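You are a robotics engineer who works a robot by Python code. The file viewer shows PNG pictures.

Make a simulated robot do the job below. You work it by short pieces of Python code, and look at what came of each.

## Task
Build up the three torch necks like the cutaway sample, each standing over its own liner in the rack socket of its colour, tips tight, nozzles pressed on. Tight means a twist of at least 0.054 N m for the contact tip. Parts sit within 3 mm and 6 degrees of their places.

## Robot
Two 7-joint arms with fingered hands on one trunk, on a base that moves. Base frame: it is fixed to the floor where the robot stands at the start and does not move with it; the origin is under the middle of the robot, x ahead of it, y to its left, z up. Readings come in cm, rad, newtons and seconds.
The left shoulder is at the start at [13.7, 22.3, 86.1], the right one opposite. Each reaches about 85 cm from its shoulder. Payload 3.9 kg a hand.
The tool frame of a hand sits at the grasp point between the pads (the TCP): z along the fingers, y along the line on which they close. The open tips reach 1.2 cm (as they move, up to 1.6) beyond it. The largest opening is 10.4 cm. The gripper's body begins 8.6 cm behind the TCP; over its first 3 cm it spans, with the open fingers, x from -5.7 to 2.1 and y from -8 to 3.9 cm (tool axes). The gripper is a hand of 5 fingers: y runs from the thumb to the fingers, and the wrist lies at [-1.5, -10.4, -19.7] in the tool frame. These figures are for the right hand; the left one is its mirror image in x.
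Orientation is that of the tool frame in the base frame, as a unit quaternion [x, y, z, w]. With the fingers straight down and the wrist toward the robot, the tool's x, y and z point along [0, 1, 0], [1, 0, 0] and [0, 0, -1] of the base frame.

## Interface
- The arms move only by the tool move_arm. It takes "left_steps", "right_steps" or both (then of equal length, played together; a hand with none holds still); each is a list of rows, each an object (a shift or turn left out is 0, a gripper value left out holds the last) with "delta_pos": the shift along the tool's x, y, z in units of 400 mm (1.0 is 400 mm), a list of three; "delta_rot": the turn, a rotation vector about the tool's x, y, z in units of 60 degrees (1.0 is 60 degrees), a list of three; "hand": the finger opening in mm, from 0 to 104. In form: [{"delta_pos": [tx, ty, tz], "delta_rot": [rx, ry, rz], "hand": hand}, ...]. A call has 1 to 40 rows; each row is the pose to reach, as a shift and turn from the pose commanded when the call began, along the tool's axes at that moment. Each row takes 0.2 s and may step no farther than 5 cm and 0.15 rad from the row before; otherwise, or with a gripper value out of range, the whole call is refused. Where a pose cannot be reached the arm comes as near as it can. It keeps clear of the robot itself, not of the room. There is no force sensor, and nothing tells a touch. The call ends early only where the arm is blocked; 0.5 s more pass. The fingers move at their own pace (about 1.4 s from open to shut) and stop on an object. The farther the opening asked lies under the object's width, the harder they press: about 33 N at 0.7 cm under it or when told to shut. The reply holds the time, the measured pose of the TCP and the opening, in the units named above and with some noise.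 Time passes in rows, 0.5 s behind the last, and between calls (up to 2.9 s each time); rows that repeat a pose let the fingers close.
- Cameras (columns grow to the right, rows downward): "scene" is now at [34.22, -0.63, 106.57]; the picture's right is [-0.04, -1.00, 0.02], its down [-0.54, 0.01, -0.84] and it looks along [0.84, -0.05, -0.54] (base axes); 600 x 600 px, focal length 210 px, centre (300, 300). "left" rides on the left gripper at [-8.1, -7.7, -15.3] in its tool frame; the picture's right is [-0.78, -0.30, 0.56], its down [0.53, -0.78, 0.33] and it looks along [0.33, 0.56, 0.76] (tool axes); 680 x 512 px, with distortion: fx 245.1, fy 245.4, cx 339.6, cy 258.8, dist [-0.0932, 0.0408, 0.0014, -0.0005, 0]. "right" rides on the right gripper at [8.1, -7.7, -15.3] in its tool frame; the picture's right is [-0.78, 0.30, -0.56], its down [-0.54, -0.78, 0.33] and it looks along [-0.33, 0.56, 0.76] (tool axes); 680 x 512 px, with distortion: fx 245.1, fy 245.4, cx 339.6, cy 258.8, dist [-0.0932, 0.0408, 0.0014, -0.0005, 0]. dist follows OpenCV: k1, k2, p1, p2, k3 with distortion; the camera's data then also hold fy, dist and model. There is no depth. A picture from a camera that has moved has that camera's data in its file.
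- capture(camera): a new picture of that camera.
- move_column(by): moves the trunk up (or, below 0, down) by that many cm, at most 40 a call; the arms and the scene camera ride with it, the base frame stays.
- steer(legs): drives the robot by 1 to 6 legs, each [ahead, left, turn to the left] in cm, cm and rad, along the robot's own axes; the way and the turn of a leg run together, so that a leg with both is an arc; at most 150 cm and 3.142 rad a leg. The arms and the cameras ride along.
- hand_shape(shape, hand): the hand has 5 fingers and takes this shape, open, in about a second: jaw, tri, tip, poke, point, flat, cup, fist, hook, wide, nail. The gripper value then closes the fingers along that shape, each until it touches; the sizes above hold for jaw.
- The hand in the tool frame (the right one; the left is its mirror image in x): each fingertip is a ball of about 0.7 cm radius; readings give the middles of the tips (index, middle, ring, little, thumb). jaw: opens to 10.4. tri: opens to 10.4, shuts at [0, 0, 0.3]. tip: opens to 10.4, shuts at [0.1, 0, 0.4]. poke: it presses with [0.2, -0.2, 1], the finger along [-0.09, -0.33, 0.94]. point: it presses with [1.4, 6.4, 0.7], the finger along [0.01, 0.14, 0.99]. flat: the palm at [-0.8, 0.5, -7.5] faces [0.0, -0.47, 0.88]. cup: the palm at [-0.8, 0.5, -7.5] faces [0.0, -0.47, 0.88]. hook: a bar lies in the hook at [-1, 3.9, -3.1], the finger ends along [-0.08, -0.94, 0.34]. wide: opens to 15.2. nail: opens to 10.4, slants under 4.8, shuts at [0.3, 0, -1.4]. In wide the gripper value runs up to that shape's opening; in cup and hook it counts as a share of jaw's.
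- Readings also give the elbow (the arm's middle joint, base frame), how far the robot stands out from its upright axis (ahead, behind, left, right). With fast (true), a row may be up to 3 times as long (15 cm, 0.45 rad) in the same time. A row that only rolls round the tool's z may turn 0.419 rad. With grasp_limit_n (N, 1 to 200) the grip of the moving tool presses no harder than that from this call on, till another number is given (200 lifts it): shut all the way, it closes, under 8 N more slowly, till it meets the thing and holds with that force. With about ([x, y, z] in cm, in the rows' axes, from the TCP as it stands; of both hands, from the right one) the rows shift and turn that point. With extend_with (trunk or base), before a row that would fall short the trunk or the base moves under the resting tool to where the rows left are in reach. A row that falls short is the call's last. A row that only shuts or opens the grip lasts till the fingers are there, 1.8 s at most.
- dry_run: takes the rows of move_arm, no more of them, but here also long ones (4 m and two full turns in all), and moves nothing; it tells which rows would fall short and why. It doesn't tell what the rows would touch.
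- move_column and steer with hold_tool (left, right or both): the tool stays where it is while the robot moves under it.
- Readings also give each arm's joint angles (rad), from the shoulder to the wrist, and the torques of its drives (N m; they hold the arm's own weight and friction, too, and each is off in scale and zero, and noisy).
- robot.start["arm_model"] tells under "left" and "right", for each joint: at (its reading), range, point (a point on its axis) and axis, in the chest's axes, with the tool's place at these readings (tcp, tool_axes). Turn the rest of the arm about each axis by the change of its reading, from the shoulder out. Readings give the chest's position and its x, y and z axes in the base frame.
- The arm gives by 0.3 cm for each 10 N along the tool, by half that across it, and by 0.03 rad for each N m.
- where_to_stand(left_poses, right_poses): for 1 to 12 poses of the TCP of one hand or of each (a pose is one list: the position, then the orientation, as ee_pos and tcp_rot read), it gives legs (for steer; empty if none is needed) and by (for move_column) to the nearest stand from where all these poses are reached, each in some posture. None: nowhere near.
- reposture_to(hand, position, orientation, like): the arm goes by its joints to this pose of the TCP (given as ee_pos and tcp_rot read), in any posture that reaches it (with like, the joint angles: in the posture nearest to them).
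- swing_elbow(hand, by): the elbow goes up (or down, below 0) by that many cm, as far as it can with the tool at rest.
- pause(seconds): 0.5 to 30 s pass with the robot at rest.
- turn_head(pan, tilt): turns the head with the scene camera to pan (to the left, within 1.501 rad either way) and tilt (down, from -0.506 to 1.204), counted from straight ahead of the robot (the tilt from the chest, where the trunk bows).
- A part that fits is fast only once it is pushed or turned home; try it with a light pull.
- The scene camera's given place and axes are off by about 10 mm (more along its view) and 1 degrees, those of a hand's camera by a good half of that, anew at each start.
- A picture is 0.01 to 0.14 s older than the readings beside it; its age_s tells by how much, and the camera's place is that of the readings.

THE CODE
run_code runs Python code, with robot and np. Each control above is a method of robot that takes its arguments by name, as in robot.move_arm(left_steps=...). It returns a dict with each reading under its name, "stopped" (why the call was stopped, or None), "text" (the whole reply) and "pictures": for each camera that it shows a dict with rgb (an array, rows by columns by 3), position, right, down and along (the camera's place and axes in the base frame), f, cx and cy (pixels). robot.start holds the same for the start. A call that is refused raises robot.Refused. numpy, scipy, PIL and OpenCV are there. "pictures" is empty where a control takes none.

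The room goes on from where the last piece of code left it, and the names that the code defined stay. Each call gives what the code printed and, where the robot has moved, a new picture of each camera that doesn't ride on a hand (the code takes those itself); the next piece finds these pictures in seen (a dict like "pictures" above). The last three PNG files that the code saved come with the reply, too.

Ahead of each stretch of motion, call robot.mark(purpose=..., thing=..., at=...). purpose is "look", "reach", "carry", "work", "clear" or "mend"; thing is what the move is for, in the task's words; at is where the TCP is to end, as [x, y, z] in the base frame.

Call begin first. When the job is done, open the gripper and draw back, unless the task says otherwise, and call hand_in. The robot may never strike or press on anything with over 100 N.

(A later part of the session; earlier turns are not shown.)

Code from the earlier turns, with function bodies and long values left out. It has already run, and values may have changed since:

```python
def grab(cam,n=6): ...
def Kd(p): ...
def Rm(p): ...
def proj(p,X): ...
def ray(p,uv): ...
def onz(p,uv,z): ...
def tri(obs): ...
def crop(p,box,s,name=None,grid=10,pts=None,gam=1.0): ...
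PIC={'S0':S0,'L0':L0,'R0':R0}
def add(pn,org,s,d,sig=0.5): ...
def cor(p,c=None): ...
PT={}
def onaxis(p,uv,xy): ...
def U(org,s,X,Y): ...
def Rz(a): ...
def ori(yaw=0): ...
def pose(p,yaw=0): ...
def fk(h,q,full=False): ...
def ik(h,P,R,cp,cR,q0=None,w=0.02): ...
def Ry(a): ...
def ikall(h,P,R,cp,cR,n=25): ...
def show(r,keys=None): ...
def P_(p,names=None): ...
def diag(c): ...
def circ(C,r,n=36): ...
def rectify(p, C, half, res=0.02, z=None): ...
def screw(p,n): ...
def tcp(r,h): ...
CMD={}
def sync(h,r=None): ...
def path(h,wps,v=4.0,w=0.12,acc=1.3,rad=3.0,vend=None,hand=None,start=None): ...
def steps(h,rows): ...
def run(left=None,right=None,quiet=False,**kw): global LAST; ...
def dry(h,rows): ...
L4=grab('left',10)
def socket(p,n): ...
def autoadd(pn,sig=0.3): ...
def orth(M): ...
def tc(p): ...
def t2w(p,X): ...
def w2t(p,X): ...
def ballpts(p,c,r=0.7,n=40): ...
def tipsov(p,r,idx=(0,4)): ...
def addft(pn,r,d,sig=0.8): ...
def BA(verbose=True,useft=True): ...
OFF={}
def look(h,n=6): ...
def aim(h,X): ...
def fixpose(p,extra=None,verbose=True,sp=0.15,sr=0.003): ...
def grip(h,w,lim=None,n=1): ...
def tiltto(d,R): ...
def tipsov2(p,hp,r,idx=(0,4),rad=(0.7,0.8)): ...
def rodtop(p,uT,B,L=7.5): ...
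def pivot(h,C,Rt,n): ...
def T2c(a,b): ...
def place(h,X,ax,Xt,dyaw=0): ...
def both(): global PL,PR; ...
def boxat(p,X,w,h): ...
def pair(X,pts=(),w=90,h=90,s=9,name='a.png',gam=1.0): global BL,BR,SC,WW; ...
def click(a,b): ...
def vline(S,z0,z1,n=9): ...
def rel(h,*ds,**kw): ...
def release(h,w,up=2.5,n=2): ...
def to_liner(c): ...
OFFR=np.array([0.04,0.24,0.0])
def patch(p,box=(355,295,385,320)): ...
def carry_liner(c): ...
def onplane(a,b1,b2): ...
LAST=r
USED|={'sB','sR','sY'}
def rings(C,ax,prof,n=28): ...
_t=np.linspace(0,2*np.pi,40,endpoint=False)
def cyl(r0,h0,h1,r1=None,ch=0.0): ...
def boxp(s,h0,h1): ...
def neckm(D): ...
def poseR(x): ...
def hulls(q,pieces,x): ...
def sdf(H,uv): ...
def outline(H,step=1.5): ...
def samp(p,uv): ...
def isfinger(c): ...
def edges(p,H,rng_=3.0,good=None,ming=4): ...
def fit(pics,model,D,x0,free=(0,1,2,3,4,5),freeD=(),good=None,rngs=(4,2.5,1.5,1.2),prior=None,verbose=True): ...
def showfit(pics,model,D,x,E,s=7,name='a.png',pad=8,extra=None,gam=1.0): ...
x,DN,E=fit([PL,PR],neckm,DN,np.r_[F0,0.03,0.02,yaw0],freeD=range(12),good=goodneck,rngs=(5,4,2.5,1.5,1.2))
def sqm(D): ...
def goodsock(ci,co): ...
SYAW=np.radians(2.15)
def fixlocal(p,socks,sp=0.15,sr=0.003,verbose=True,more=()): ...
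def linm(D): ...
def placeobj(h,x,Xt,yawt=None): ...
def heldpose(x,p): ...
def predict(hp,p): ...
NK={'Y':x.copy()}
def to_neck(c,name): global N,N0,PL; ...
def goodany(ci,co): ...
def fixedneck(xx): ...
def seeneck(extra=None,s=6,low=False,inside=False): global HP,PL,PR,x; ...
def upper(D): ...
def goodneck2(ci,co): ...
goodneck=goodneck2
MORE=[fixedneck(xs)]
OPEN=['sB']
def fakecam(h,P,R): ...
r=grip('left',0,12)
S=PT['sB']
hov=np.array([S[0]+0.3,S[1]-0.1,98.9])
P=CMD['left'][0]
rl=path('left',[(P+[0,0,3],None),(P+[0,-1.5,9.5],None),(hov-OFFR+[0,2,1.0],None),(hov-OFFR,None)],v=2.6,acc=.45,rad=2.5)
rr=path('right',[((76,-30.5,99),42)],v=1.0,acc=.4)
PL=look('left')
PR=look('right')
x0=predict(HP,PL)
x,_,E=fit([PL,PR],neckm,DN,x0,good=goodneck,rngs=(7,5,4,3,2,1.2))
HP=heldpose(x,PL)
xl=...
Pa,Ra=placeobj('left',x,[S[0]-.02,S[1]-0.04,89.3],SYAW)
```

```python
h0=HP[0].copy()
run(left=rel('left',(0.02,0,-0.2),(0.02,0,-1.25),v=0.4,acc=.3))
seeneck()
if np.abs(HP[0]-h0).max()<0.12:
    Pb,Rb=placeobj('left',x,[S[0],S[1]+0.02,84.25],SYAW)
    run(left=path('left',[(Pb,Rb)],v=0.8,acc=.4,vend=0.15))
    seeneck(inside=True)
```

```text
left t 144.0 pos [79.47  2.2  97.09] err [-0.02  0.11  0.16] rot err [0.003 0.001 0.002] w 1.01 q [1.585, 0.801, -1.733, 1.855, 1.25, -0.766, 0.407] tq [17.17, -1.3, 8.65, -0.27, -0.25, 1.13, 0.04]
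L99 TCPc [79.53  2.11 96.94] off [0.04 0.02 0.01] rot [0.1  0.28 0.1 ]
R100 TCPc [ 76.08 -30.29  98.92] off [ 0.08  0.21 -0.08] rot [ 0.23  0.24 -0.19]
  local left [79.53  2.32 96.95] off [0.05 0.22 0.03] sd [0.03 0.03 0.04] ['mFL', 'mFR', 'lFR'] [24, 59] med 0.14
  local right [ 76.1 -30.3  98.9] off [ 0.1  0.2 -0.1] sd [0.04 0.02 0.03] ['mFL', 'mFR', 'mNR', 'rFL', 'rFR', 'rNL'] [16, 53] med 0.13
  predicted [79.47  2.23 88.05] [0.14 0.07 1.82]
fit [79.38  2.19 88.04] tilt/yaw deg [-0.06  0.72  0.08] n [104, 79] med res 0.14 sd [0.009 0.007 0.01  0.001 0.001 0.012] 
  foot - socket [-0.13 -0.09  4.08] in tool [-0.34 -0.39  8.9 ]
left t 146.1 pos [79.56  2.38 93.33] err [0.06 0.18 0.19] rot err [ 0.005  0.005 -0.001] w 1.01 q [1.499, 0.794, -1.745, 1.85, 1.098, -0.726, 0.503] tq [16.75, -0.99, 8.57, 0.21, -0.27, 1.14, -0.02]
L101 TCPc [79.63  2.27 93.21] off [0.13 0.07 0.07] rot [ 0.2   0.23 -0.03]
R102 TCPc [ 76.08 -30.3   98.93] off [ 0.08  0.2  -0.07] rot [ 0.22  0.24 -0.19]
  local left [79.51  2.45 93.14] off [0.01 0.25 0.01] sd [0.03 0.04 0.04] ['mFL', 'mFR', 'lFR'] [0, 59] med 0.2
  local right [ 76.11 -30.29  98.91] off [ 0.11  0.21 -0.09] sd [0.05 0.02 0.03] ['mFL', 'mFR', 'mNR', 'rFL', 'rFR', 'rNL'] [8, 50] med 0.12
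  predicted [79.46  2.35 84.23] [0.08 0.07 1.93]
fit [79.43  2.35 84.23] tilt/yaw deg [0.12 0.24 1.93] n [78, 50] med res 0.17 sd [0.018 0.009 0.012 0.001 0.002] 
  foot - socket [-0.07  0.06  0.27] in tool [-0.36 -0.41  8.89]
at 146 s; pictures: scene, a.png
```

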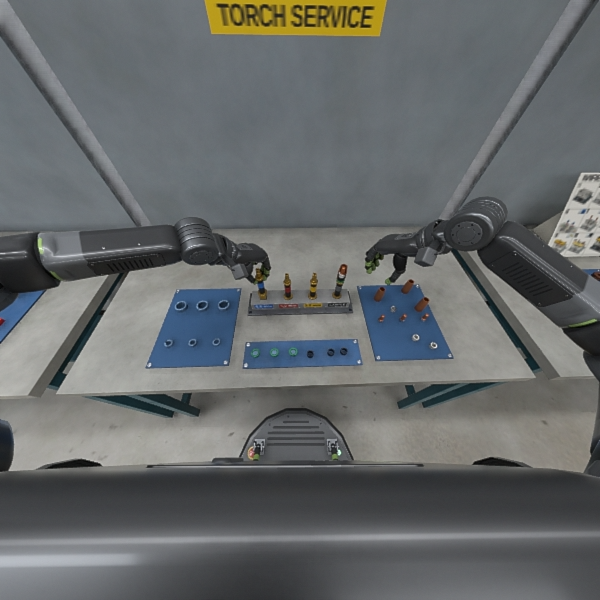

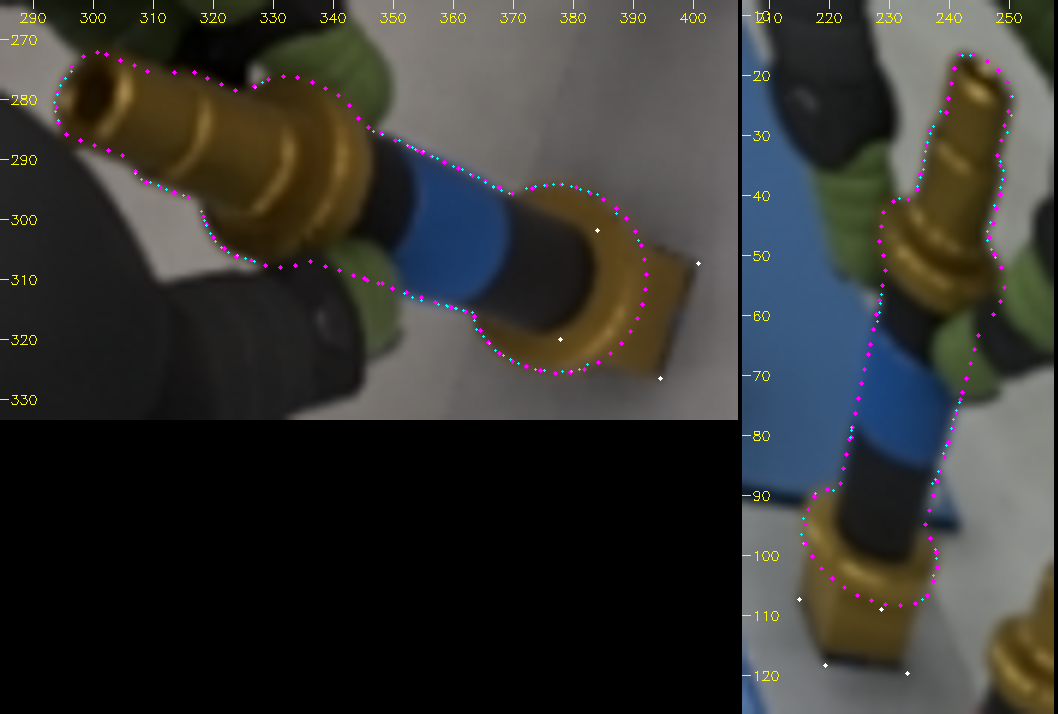

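```python
run(left=rel('left',(0.04,-0.06,-0.1),(0.04,-0.06,-0.7),v=0.25,acc=.25))
seeneck(inside=True);print(LAST['left_fingertips'])
```

```text
left t 147.3 pos [79.66  2.23 92.75] err [0.12 0.09 0.31] rot err [ 0.005  0.003 -0.   ] w 0.99 q [1.484, 0.789, -1.747, 1.841, 1.08, -0.717, 0.508] tq [16.76, 0.02, 8.62, 0.77, -0.26, 0.94, 0.04]
L103 TCPc [79.61  2.34 92.5 ] off [0.07 0.2  0.06] rot [ 0.14  0.19 -0.12]
R104 TCPc [ 76.08 -30.3   98.92] off [ 0.08  0.2  -0.08] rot [ 0.23  0.24 -0.19]
  local left [79.53  2.41 92.43] off [-0.01  0.27 -0.  ] sd [0.03 0.04 0.04] ['mFL', 'mFR', 'lFR'] [0, 68] med 0.21
  local right [ 76.1 -30.3  98.9] off [ 0.1  0.2 -0.1] sd [0.05 0.03 0.03] ['mFL', 'mFR', 'mNR', 'rFL', 'rFR', 'rNL'] [0, 40] med 0.12
  predicted [79.47  2.29 83.52] [0.04 0.14 1.91]
fit [79.5   2.28 83.49] tilt/yaw deg [ 0.09 -0.08  1.91] n [74, 47] med res 0.15 sd [0.015 0.009 0.011 0.001 0.002] 
  foot - socket [-0.01 -0.   -0.48] in tool [-0.35 -0.39  8.93]
[[-0.95, 1.19, 0.44], [0.8, 0.84, 0.45], [2.43, -0.51, -6.54], [3.72, -0.52, -6.86], [0.02, -1.4, 0.31]]
at 147 s; pictures: scene, a.png
```

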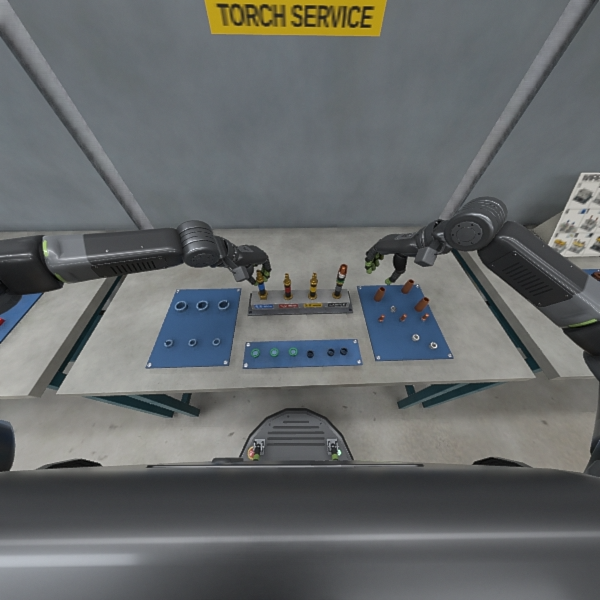

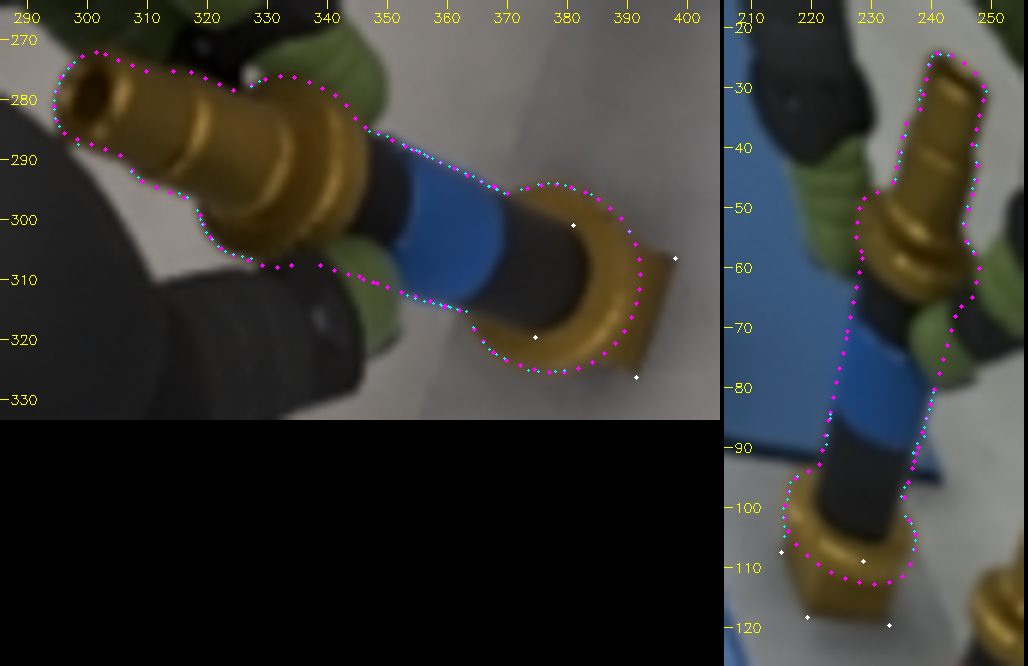

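```python
run(left=rel('left',(0.0,0.0,-1.76),v=0.5,acc=.3))
OPEN=[];seeneck(inside=True);NK['B']=x.copy()
PRb=PR
crop(PR,(0,90,200,330),6,'b.png')
crop(L4,(440,0,540,140),9,'c.png',gam=.7)
```

```text
left t 148.7 pos [79.56  2.31 90.94] err [0.02 0.17 0.26] rot err [ 0.005  0.003 -0.   ] w 0.98 q [1.445, 0.78, -1.752, 1.822, 1.042, -0.693, 0.515] tq [16.94, -0.37, 8.21, 0.61, -0.19, 0.97, -0.02]
L105 TCPc [79.59  2.3  90.87] off [0.06 0.16 0.19] rot [ 0.25  0.25 -0.06]
R106 TCPc [ 76.06 -30.3   98.93] off [ 0.06  0.2  -0.07] rot [ 0.23  0.23 -0.19]
  local left [79.57  2.39 90.76] off [0.04 0.25 0.09] sd [0.03 0.03 0.03] ['mFL', 'lFR'] [71] med 0.17
  local right [ 76.1  -30.3   98.92] off [ 0.1   0.2  -0.08] sd [0.05 0.03 0.03] ['mFL', 'mFR', 'mNR', 'rFL', 'rFR', 'rNL'] [48] med 0.12
  predicted [79.54  2.29 81.81] [ 0.27 -0.05  1.98]
fit [79.46  2.29 81.84] tilt/yaw deg [0.29 0.24 1.98] n [84, 64] med res 0.14 sd [0.011 0.008 0.012 0.001 0.001] 
  foot - socket [-0.05  0.   -2.12] in tool [-0.4  -0.44  8.91]
at 149 s; pictures: scene, a.png, b.png, c.png
```

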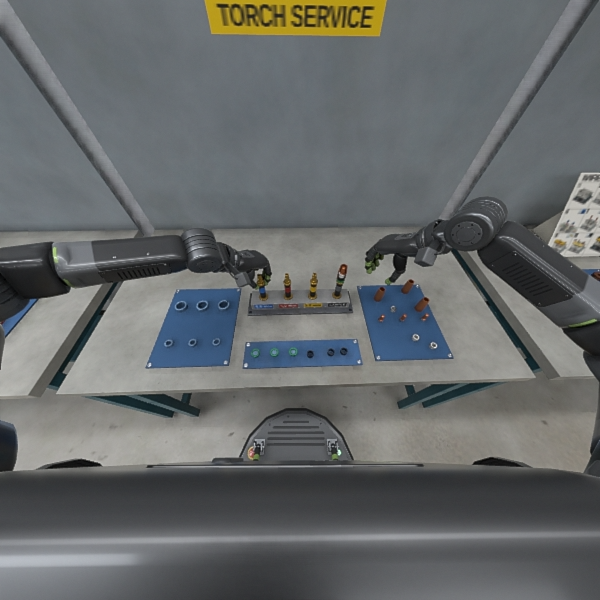

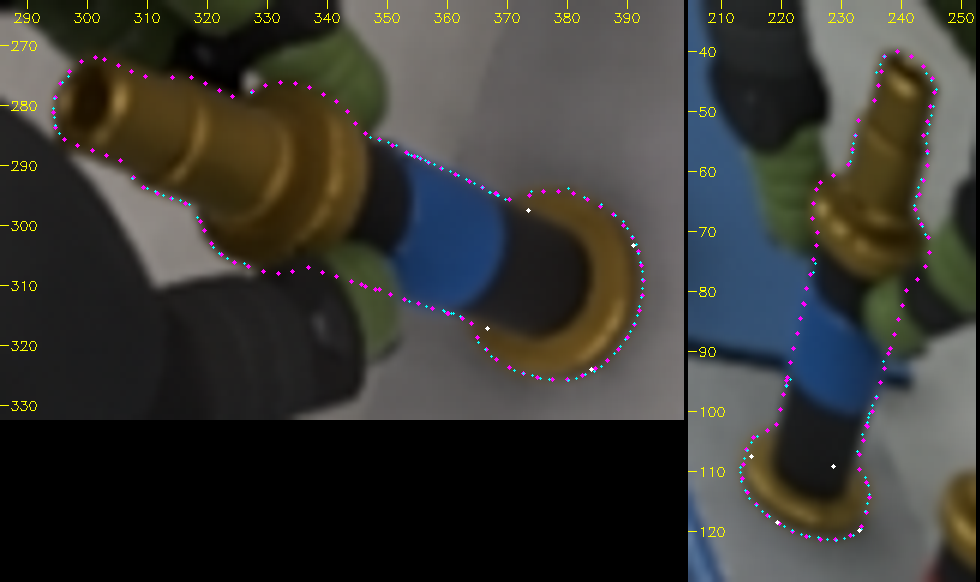

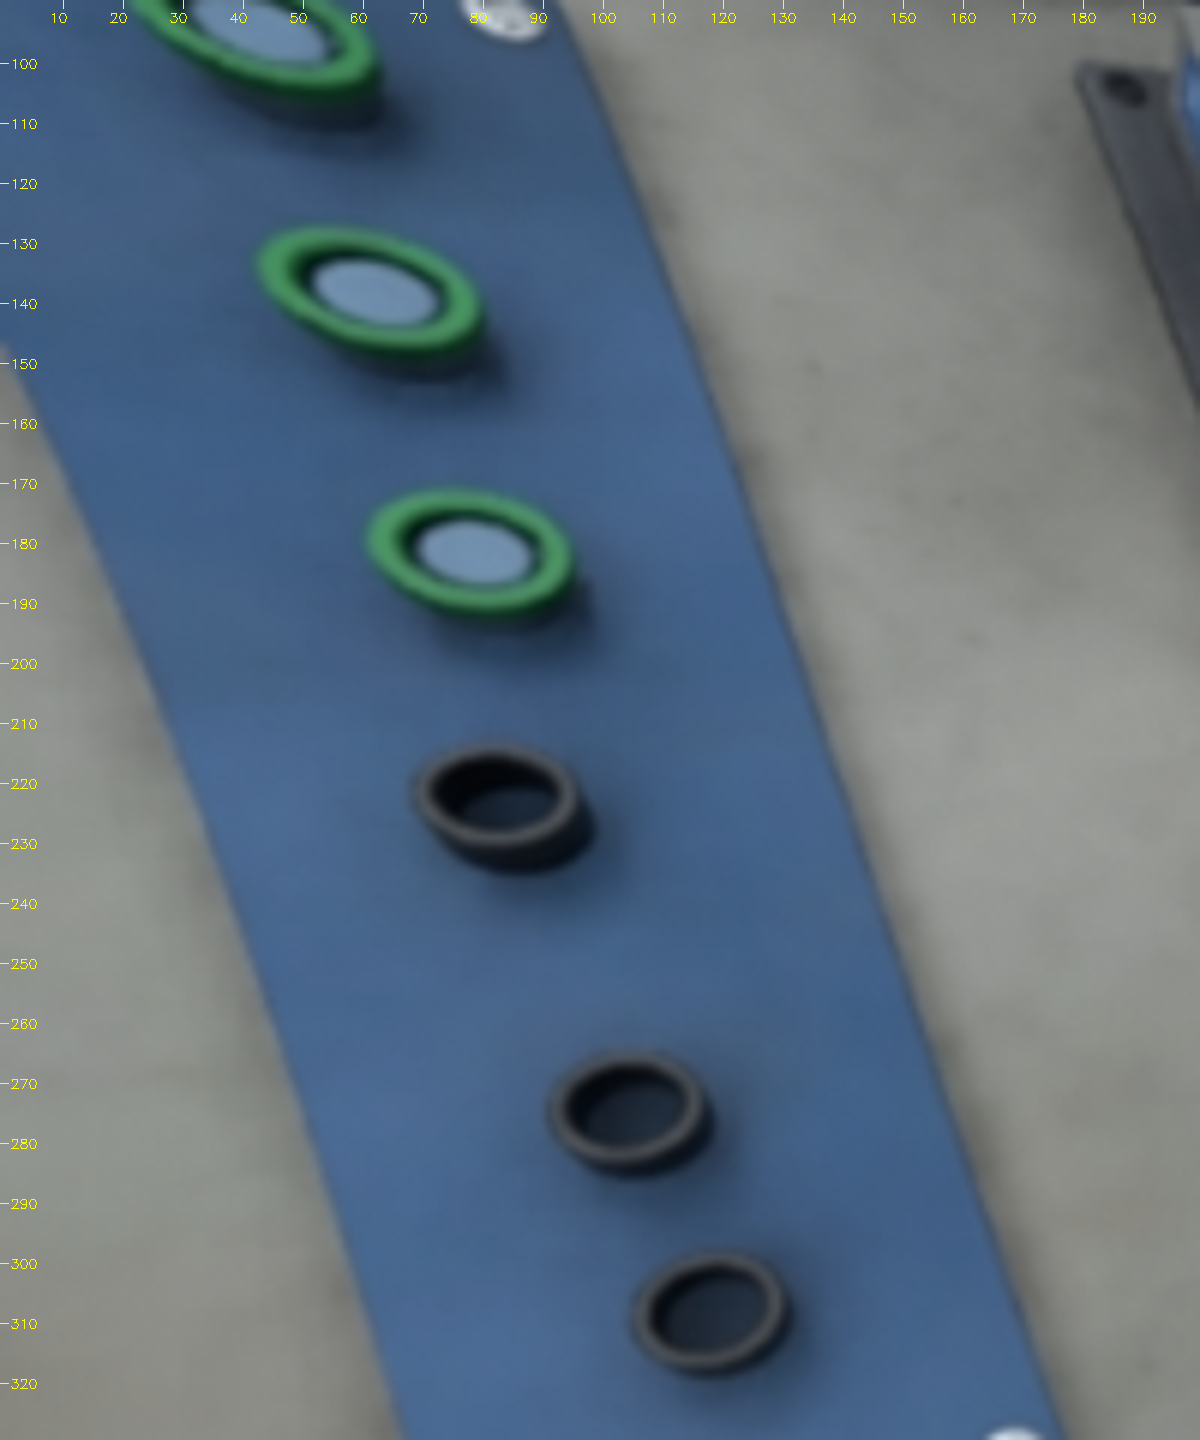

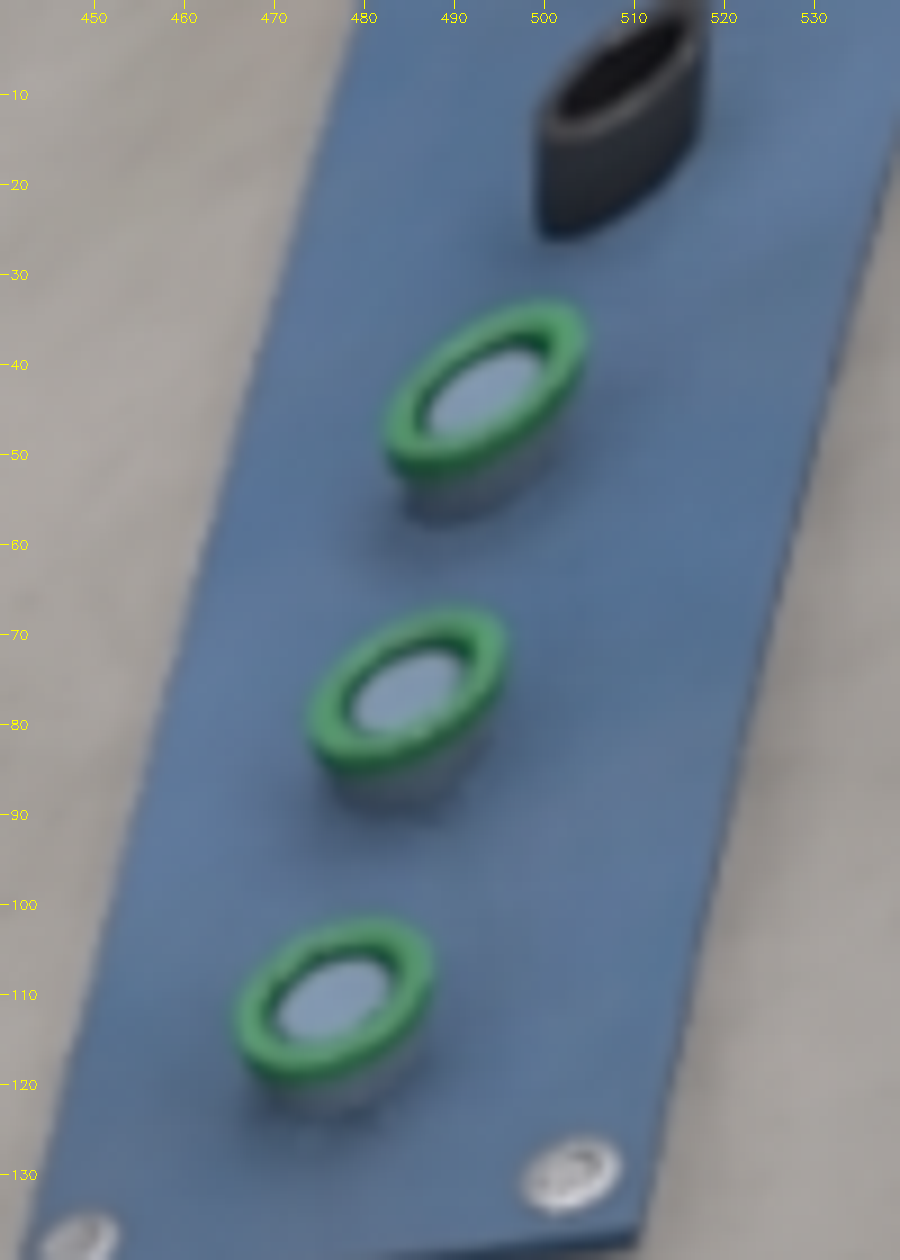

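```python
def torus(D):
    R,r=D;return [np.vstack([np.c_[(R+r*np.cos(a))*np.cos(_t),(R+r*np.cos(a))*np.sin(_t),np.full(len(_t),r*np.sin(a))] for a in np.radians([-90,-60,-30,0,30,60,90])])]
def isring(c): return (c[1]>c[0]*1.35)&(c[1]>c[2]*1.1)
def goodring(ci,co): return isring(ci) and not isring(co) and not isfinger(co)
def cp_(p):
    q=dict(p);c0=dict(CMD);o=dict(OFF);fixpose(q,verbose=False,sp=0.15 if p['cam']!='scene' else .2);OFF.update(o);return q
USED.clear();OLD={k:cp_(PIC[k]) for k in('L0','L1','L4','R0','R1','R3','S0')};USED|={'sB','sR','sY'}
G={}
for k in('g1','g2','g3'):
    G[k],D_,E=fit([PRb,OLD['L4'],OLD['L1'],OLD['L0'],OLD['R3'],OLD['S0']],torus,[1.03,0.22],np.r_[PT[k][:2],81.55,0,0,0],free=(0,1,2),freeD=(0,1),good=goodring,rngs=(2.5,1.5,1.2))
DG=D_
def tube(D): return [cyl(D[0],0,D[1],ch=0.03)]
for k in('b1','b2','b3'):
    G[k],DB,E=fit([PRb,OLD['L0'],OLD['R3'],OLD['S0'],OLD['R0']],tube,[0.93,1.3],np.r_[PT[k][:2],80.45,0,0,0],free=(0,1),freeD=(0,1),good=lambda ci,co:co[2]>co[0]*1.3 and co[2]>ci[2]*1.25,rngs=(3,2,1.2))
for k in('d1','d2','d3'):
    G[k],DD_,E=fit([PRb,OLD['R3'],OLD['S0'],OLD['R1']],tube,[0.9,1.1],np.r_[PT[k][:2],80.45,0,0,0],free=(0,1),freeD=(0,1),good=lambda ci,co:co[2]>co[0]*1.3 and ci[0]>co[0]*1.4,rngs=(3,2,1.2))
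crop(PRb,(200,300,420,512),6,'a.png')
```

```text
fit [61.44  3.07 81.71] tilt/yaw deg [0. 0. 0.] n [31, 22, 51, 21, 24, 17] med res 0.1 sd [0.004 0.006 0.01 ] D [1.05 0.13]
fit [61.64 -2.33 81.71] tilt/yaw deg [0. 0. 0.] n [35, 22, 52, 24, 24, 10] med res 0.1 sd [0.004 0.005 0.01 ] D [1.07 0.1 ]
fit [61.85 -7.72 81.7 ] tilt/yaw deg [0. 0. 0.] n [35, 25, 62, 25, 30, 12] med res 0.09 sd [0.004 0.004 0.009] D [1.02 0.15]
fit [ 61.34 -12.65  80.45] tilt/yaw deg [0. 0. 0.] n [34, 20, 18, 18, 18] med res 0.13 sd [0.007 0.007] D [0.95 1.01]
fit [ 61.89 -18.67  80.45] tilt/yaw deg [0. 0. 0.] n [19, 24, 17, 21, 16] med res 0.18 sd [0.008 0.009] D [0.95 1.21]
fit [ 62.24 -22.46  80.45] tilt/yaw deg [0. 0. 0.] n [19, 34, 12, 22, 13] med res 0.14 sd [0.008 0.007] D [0.96 1.24]
fit [ 77.1  -40.76  80.45] tilt/yaw deg [0. 0. 0.] n [24, 14, 15, 13] med res 0.19 sd [0.016 0.015] D [0.88 1.22]
fit [ 66.74 -44.91  80.45] tilt/yaw deg [0. 0. 0.] n [24, 15, 18, 11] med res 0.23 sd [0.009 0.012] D [0.85 1.31]
fit [ 64.18 -49.35  80.45] tilt/yaw deg [0. 0. 0.] n [0, 21, 20, 11] med res 0.14 sd [0.012 0.02 ] D [0.83 1.32]
at 149 s; pictures: a.png
```

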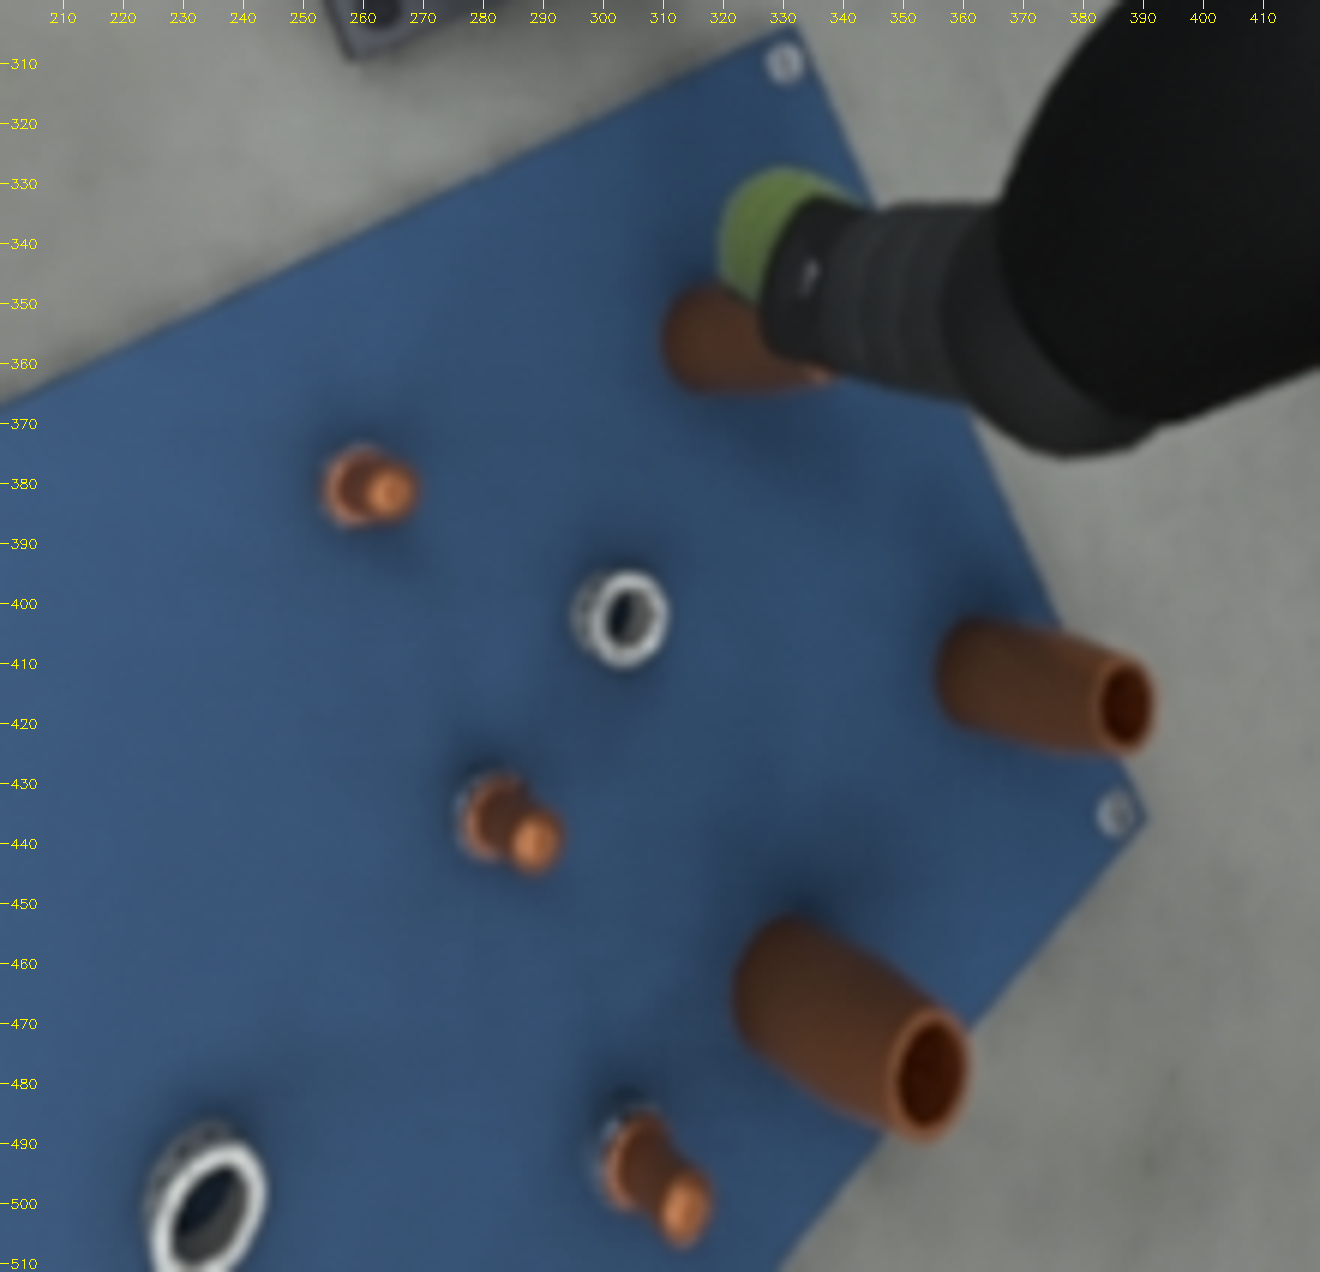

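```python
DG=np.array([1.0,0.2]);GZ=81.62
P,R=CMD['left']
robot.mark(purpose='clear',thing='blue neck',at=(P+[0,0,6.5]).tolist())
run(left=[(P,R,38)],quiet=True)
OFFG=np.array([-0.1,0.25,0.07])
def gtgt(k): return np.array([*G[k][:2],GZ+0.35])-ori(-45)@np.array([0,-0.05,0])
g=gtgt('g1')-OFFG
rows=path('left',[(P+[0,0,6.0],None),(P+[-3,0,6.8],None),(g+[2,0,7],-45),(g+[0,0,3],None),(g+[0,0,0.35],None)],v=3.6,acc=1.0,rad=1.8,vend=0.35,hand=35)
print(dry('left',rows))
robot.mark(purpose='reach',thing='green seal ring',at=gtgt('g1').tolist())
run(left=rows);print(LAST['left_fingertips'])
def seering(x0,pics=None,s=9,free=(0,1,2),extra=None,rngs=(3,2,1.2)):
    pics=pics or [PL,PR]
    x,_,E=fit(pics,torus,DG,x0,free=free,good=goodring,rngs=rngs)
    print('  ring in tool',w2t(PL,x[:3]).round(2));showfit(pics,torus,DG,x,E,s=s,pad=25,extra=extra);return x
def both2():
    global PL,PR
    PL=look('left');PR=look('right');fixlocal(PL,[],more=MORE);fixlocal(PR,[],more=MORE)
both2();xg=seering(np.r_[G['g1'][:2],GZ,0,0,0],extra=t2w(PL,np.array(LAST['left_fingertips'])[[0,1,4]]))
```

```text
every row is in reach
left fingertips at the last pose, as now bent (base frame): [[62.9, 0.6, 82.0], [64.1, 1.8, 82.0], [62.9, 5.3, 88.0], [63.6, 6.2, 88.6], [59.8, 5.0, 82.1]]
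left t 154.1 pos [61.6   2.98 82.37] err [0.02 0.2  0.12] rot err [ 0.     0.    -0.003] w 3.34 q [1.134, 0.958, -1.841, 2.257, 0.417, -0.803, 0.92] tq [10.69, 1.28, 5.27, 2.96, -0.33, 0.6, -0.02]
[[-0.88, 2.39, 0.36], [0.94, 2.55, 0.4], [2.51, -0.75, -5.44], [3.54, -0.9, -6.06], [-0.02, -2.59, 0.29]]
L107 TCPc [61.52  2.89 82.41] off [-0.06  0.11  0.16] rot [ 0.01  0.19 -0.27]
R108 TCPc [ 76.03 -30.33  99.  ] off [ 0.03  0.17 -0.  ] rot [ 0.18  0.15 -0.2 ]
  local left [61.49  3.   82.32] off [-0.08  0.21  0.07] sd [0.03 0.02 0.05] ['mNL', 'mNR', 'lNR'] [75] med 0.24
  local right [ 76.   -30.35  99.  ] off [-0.    0.15 -0.  ] sd [0.05 0.04 0.03] ['mFR', 'mNR', 'rFL', 'rFR', 'rNL'] [55] med 0.15
fit [61.39  3.08 81.68] tilt/yaw deg [0. 0. 0.] n [28, 22] med res 0.28 sd [0.007 0.008 0.011] 
  ring in tool [-0.01 -0.13  0.64]
at 154 s; pictures: scene, a.png
```

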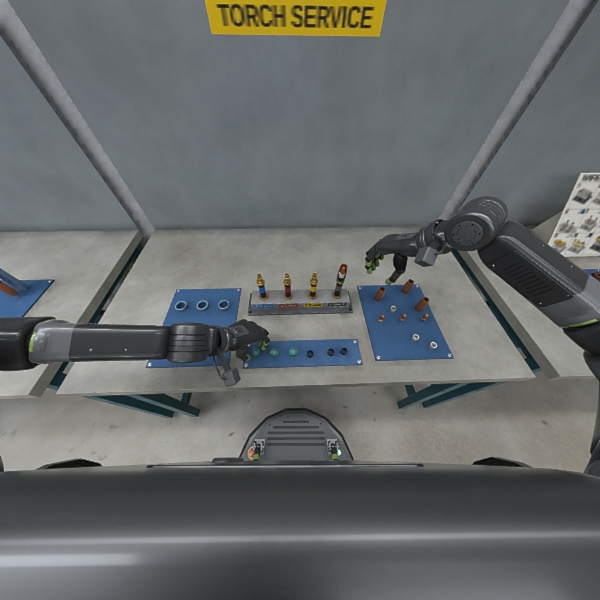

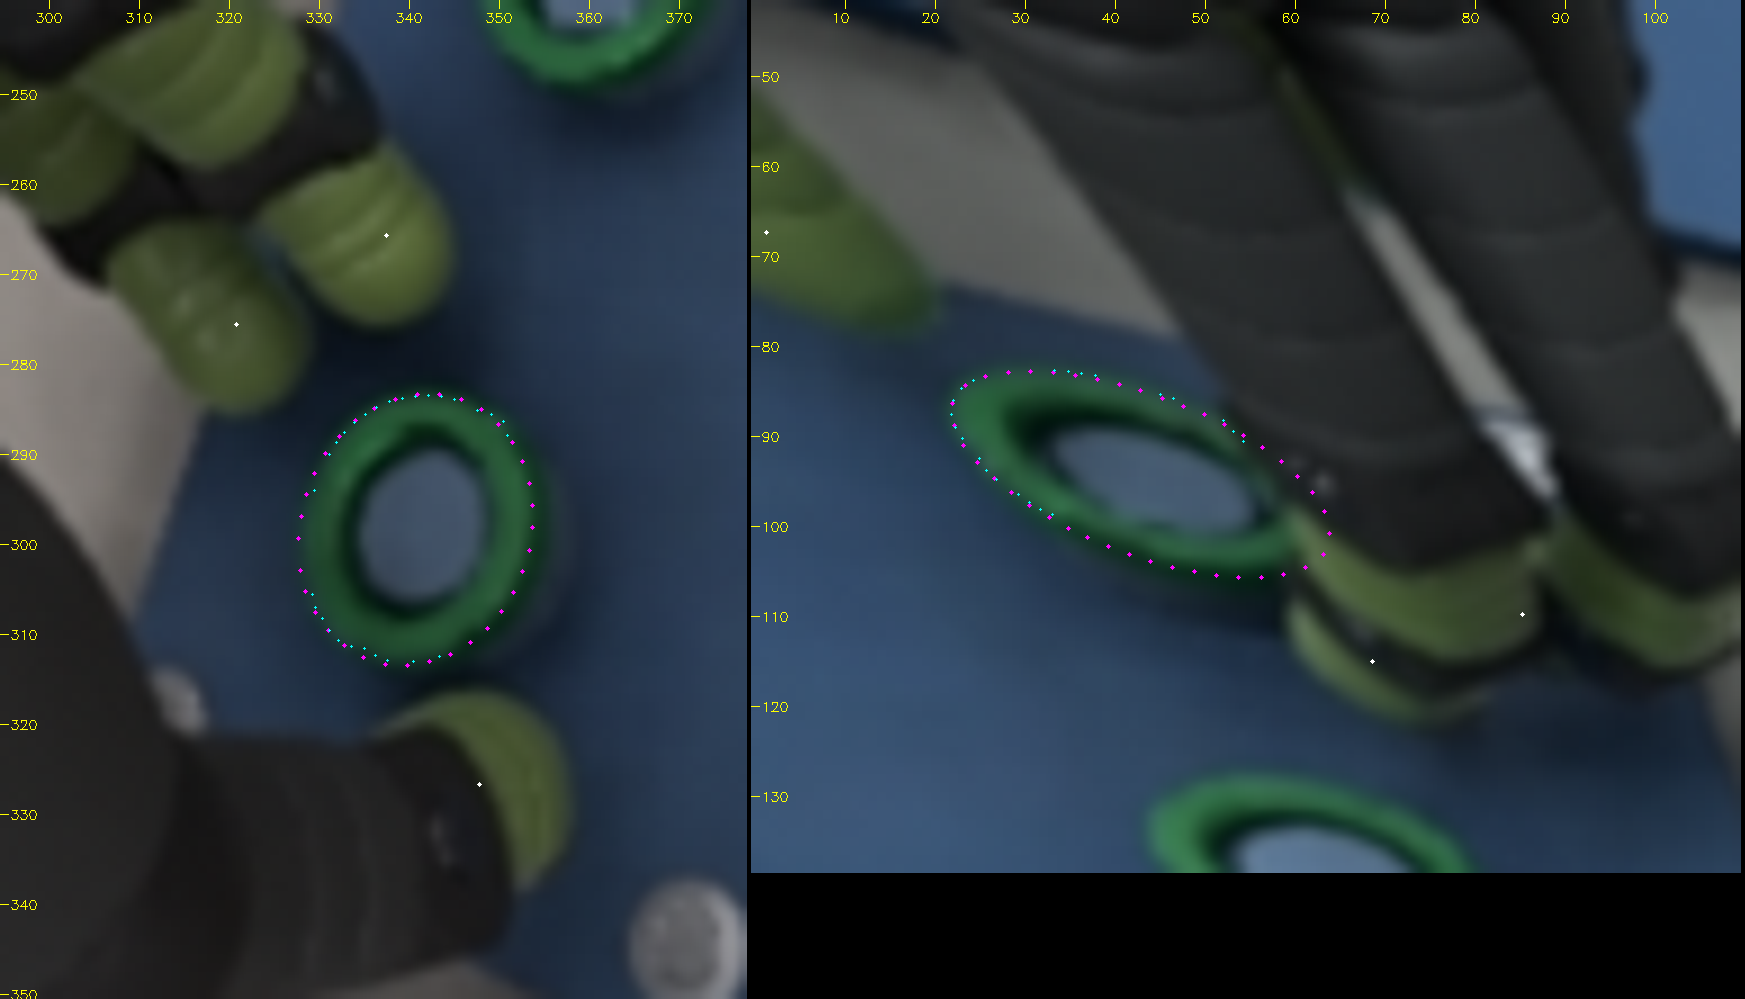

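```python
run(left=rel('left',(0,0,-0.37),v=0.3,acc=.3))
grip('left',18,5)
both2();xg=seering(xg,extra=t2w(PL,np.array(LAST['left_fingertips'])[[0,1,4]]))
```

```text
left t 154.8 pos [61.66  3.01 82.04] err [0.08 0.23 0.16] rot err [-0.001  0.002 -0.003] w 3.34 q [1.126, 0.955, -1.841, 2.25, 0.408, -0.799, 0.923] tq [10.78, 1.34, 5.35, 2.95, -0.35, 0.7, -0.04]
left t 156.1 pos [61.64  3.02 82.05] err [0.06 0.24 0.17] rot err [ 0.     0.    -0.003] w 2.04 q [1.126, 0.955, -1.841, 2.25, 0.407, -0.799, 0.923] tq [11.23, 1.72, 5.81, 3.04, -0.43, 0.71, -0.04]
  tips [-0.96, 1.47, 0.31] [0.88, 1.49, 0.33] [0.06, -1.7, 0.23]
L109 TCPc [61.55  2.87 81.99] off [-0.03  0.09  0.11] rot [ 0.05  0.16 -0.12]
R110 TCPc [ 76.03 -30.32  99.  ] off [ 0.03  0.18 -0.  ] rot [ 0.18  0.15 -0.2 ]
  local left [61.46  2.96 81.96] off [-0.12  0.18  0.08] sd [0.03 0.02 0.05] ['mNL', 'lNR'] [64] med 0.23
  local right [ 76.   -30.35  99.01] off [-0.    0.15  0.01] sd [0.05 0.04 0.03] ['mFR', 'mNR', 'rFL', 'rFR', 'rNL'] [53] med 0.14
fit [61.45  2.99 81.68] tilt/yaw deg [0. 0. 0.] n [13, 10] med res 0.17 sd [0.011 0.014 0.022] 
  ring in tool [ 0.01 -0.02  0.28]
at 156 s; pictures: scene, a.png
```

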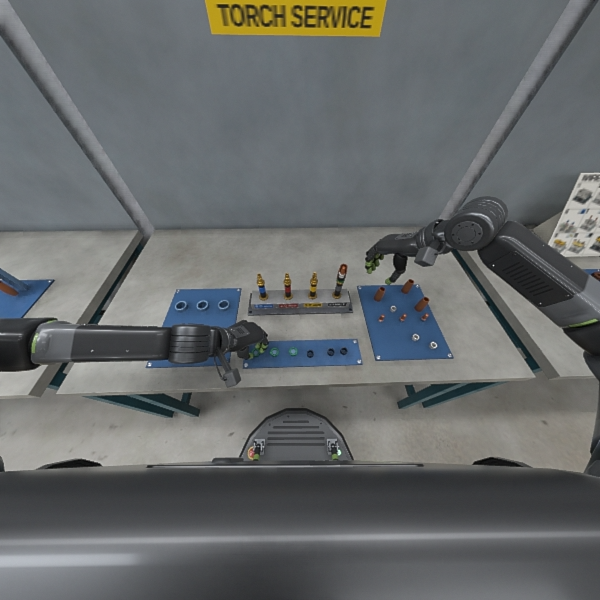

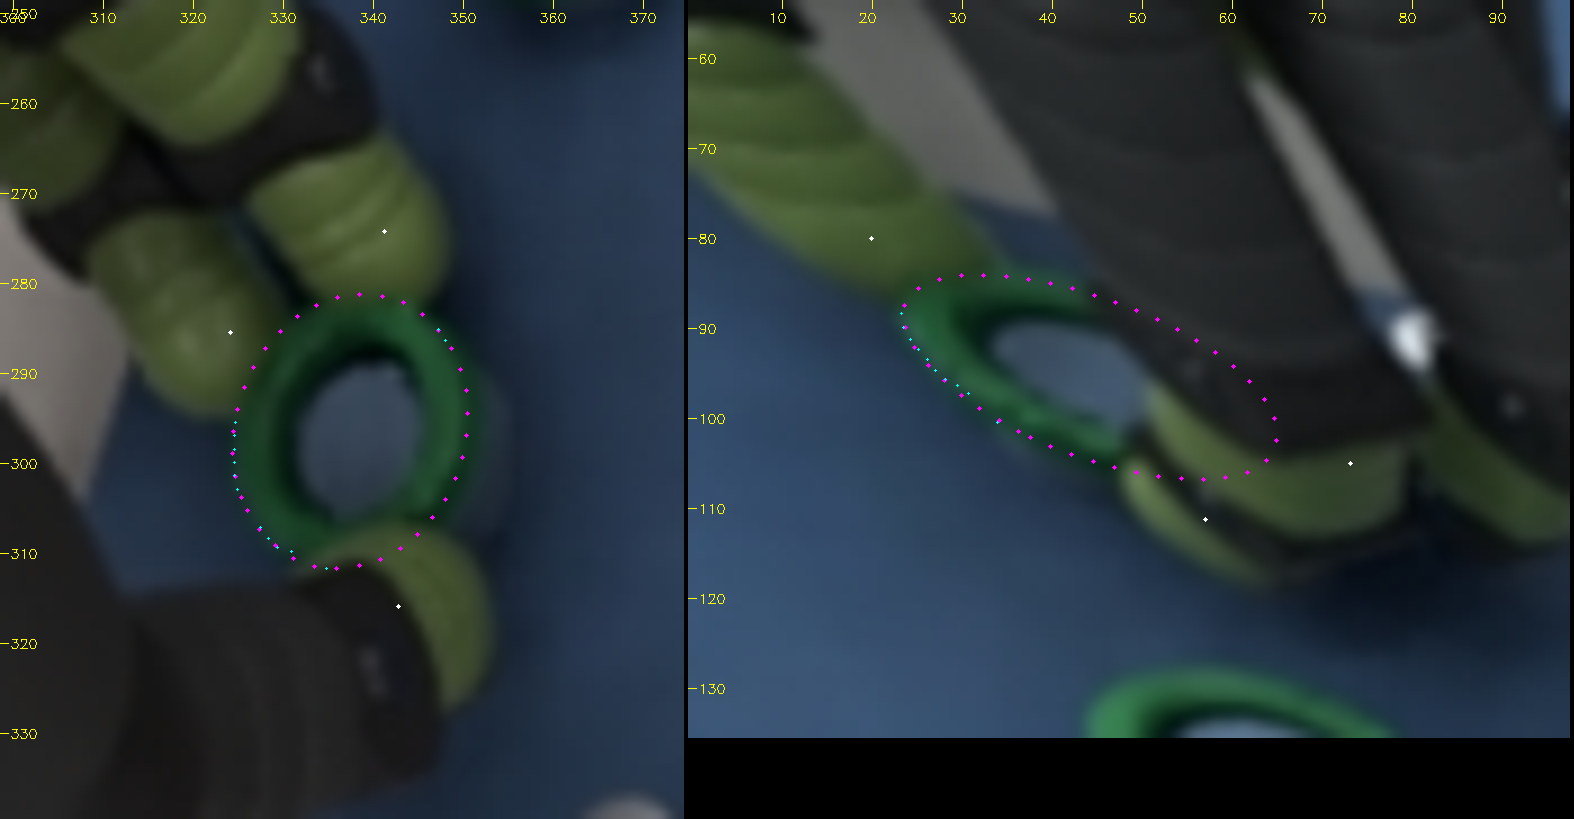

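```python
robot.mark(purpose='carry',thing='green seal ring',at=[79.5,2.3,92.1])
run(left=rel('left',(0,0,1.6),v=0.6,acc=.35,vend=1));print(LAST['left_fingertips'])
both2();xg=seering(np.r_[t2w(PL,[0,0,0.3])[0],0,0,0],free=(0,1,2,3,4),extra=t2w(PL,np.array(LAST['left_fingertips'])[[0,1,4]]))
```

```text
left t 158.1 pos [61.63  3.12 83.6 ] err [0.05 0.34 0.12] rot err [ 0.     0.    -0.003] w 1.86 q [1.159, 0.969, -1.831, 2.279, 0.454, -0.819, 0.906] tq [10.55, 2.16, 5.31, 3.1, -0.31, 0.63, -0.03]
[[-0.89, 1.47, 0.46], [0.84, 1.53, 0.31], [2.42, -0.57, -6.05], [3.76, -0.8, -6.7], [0.06, -1.7, 0.23]]
L111 TCPc [61.73  2.95 83.53] off [0.16 0.16 0.05] rot [ 0.03  0.15 -0.08]
R112 TCPc [ 76.04 -30.32  99.  ] off [ 0.04  0.18 -0.  ] rot [ 0.19  0.15 -0.2 ]
  local left [61.58  3.05 83.47] off [ 0.    0.26 -0.01] sd [0.03 0.02 0.05] ['mNL', 'mNR', 'lNR'] [70] med 0.2
  local right [ 76.   -30.35  98.99] off [ 0.    0.15 -0.01] sd [0.05 0.04 0.03] ['mFR', 'mNR', 'rFL', 'rFR', 'rNL'] [47] med 0.14
fit [61.54  3.07 83.1 ] tilt/yaw deg [ 6.35 -8.81  0.  ] n [12, 18] med res 0.16 sd [0.012 0.014 0.02  0.016 0.033] 
  ring in tool [-0.01 -0.05  0.37]
at 158 s; pictures: scene, a.png
```

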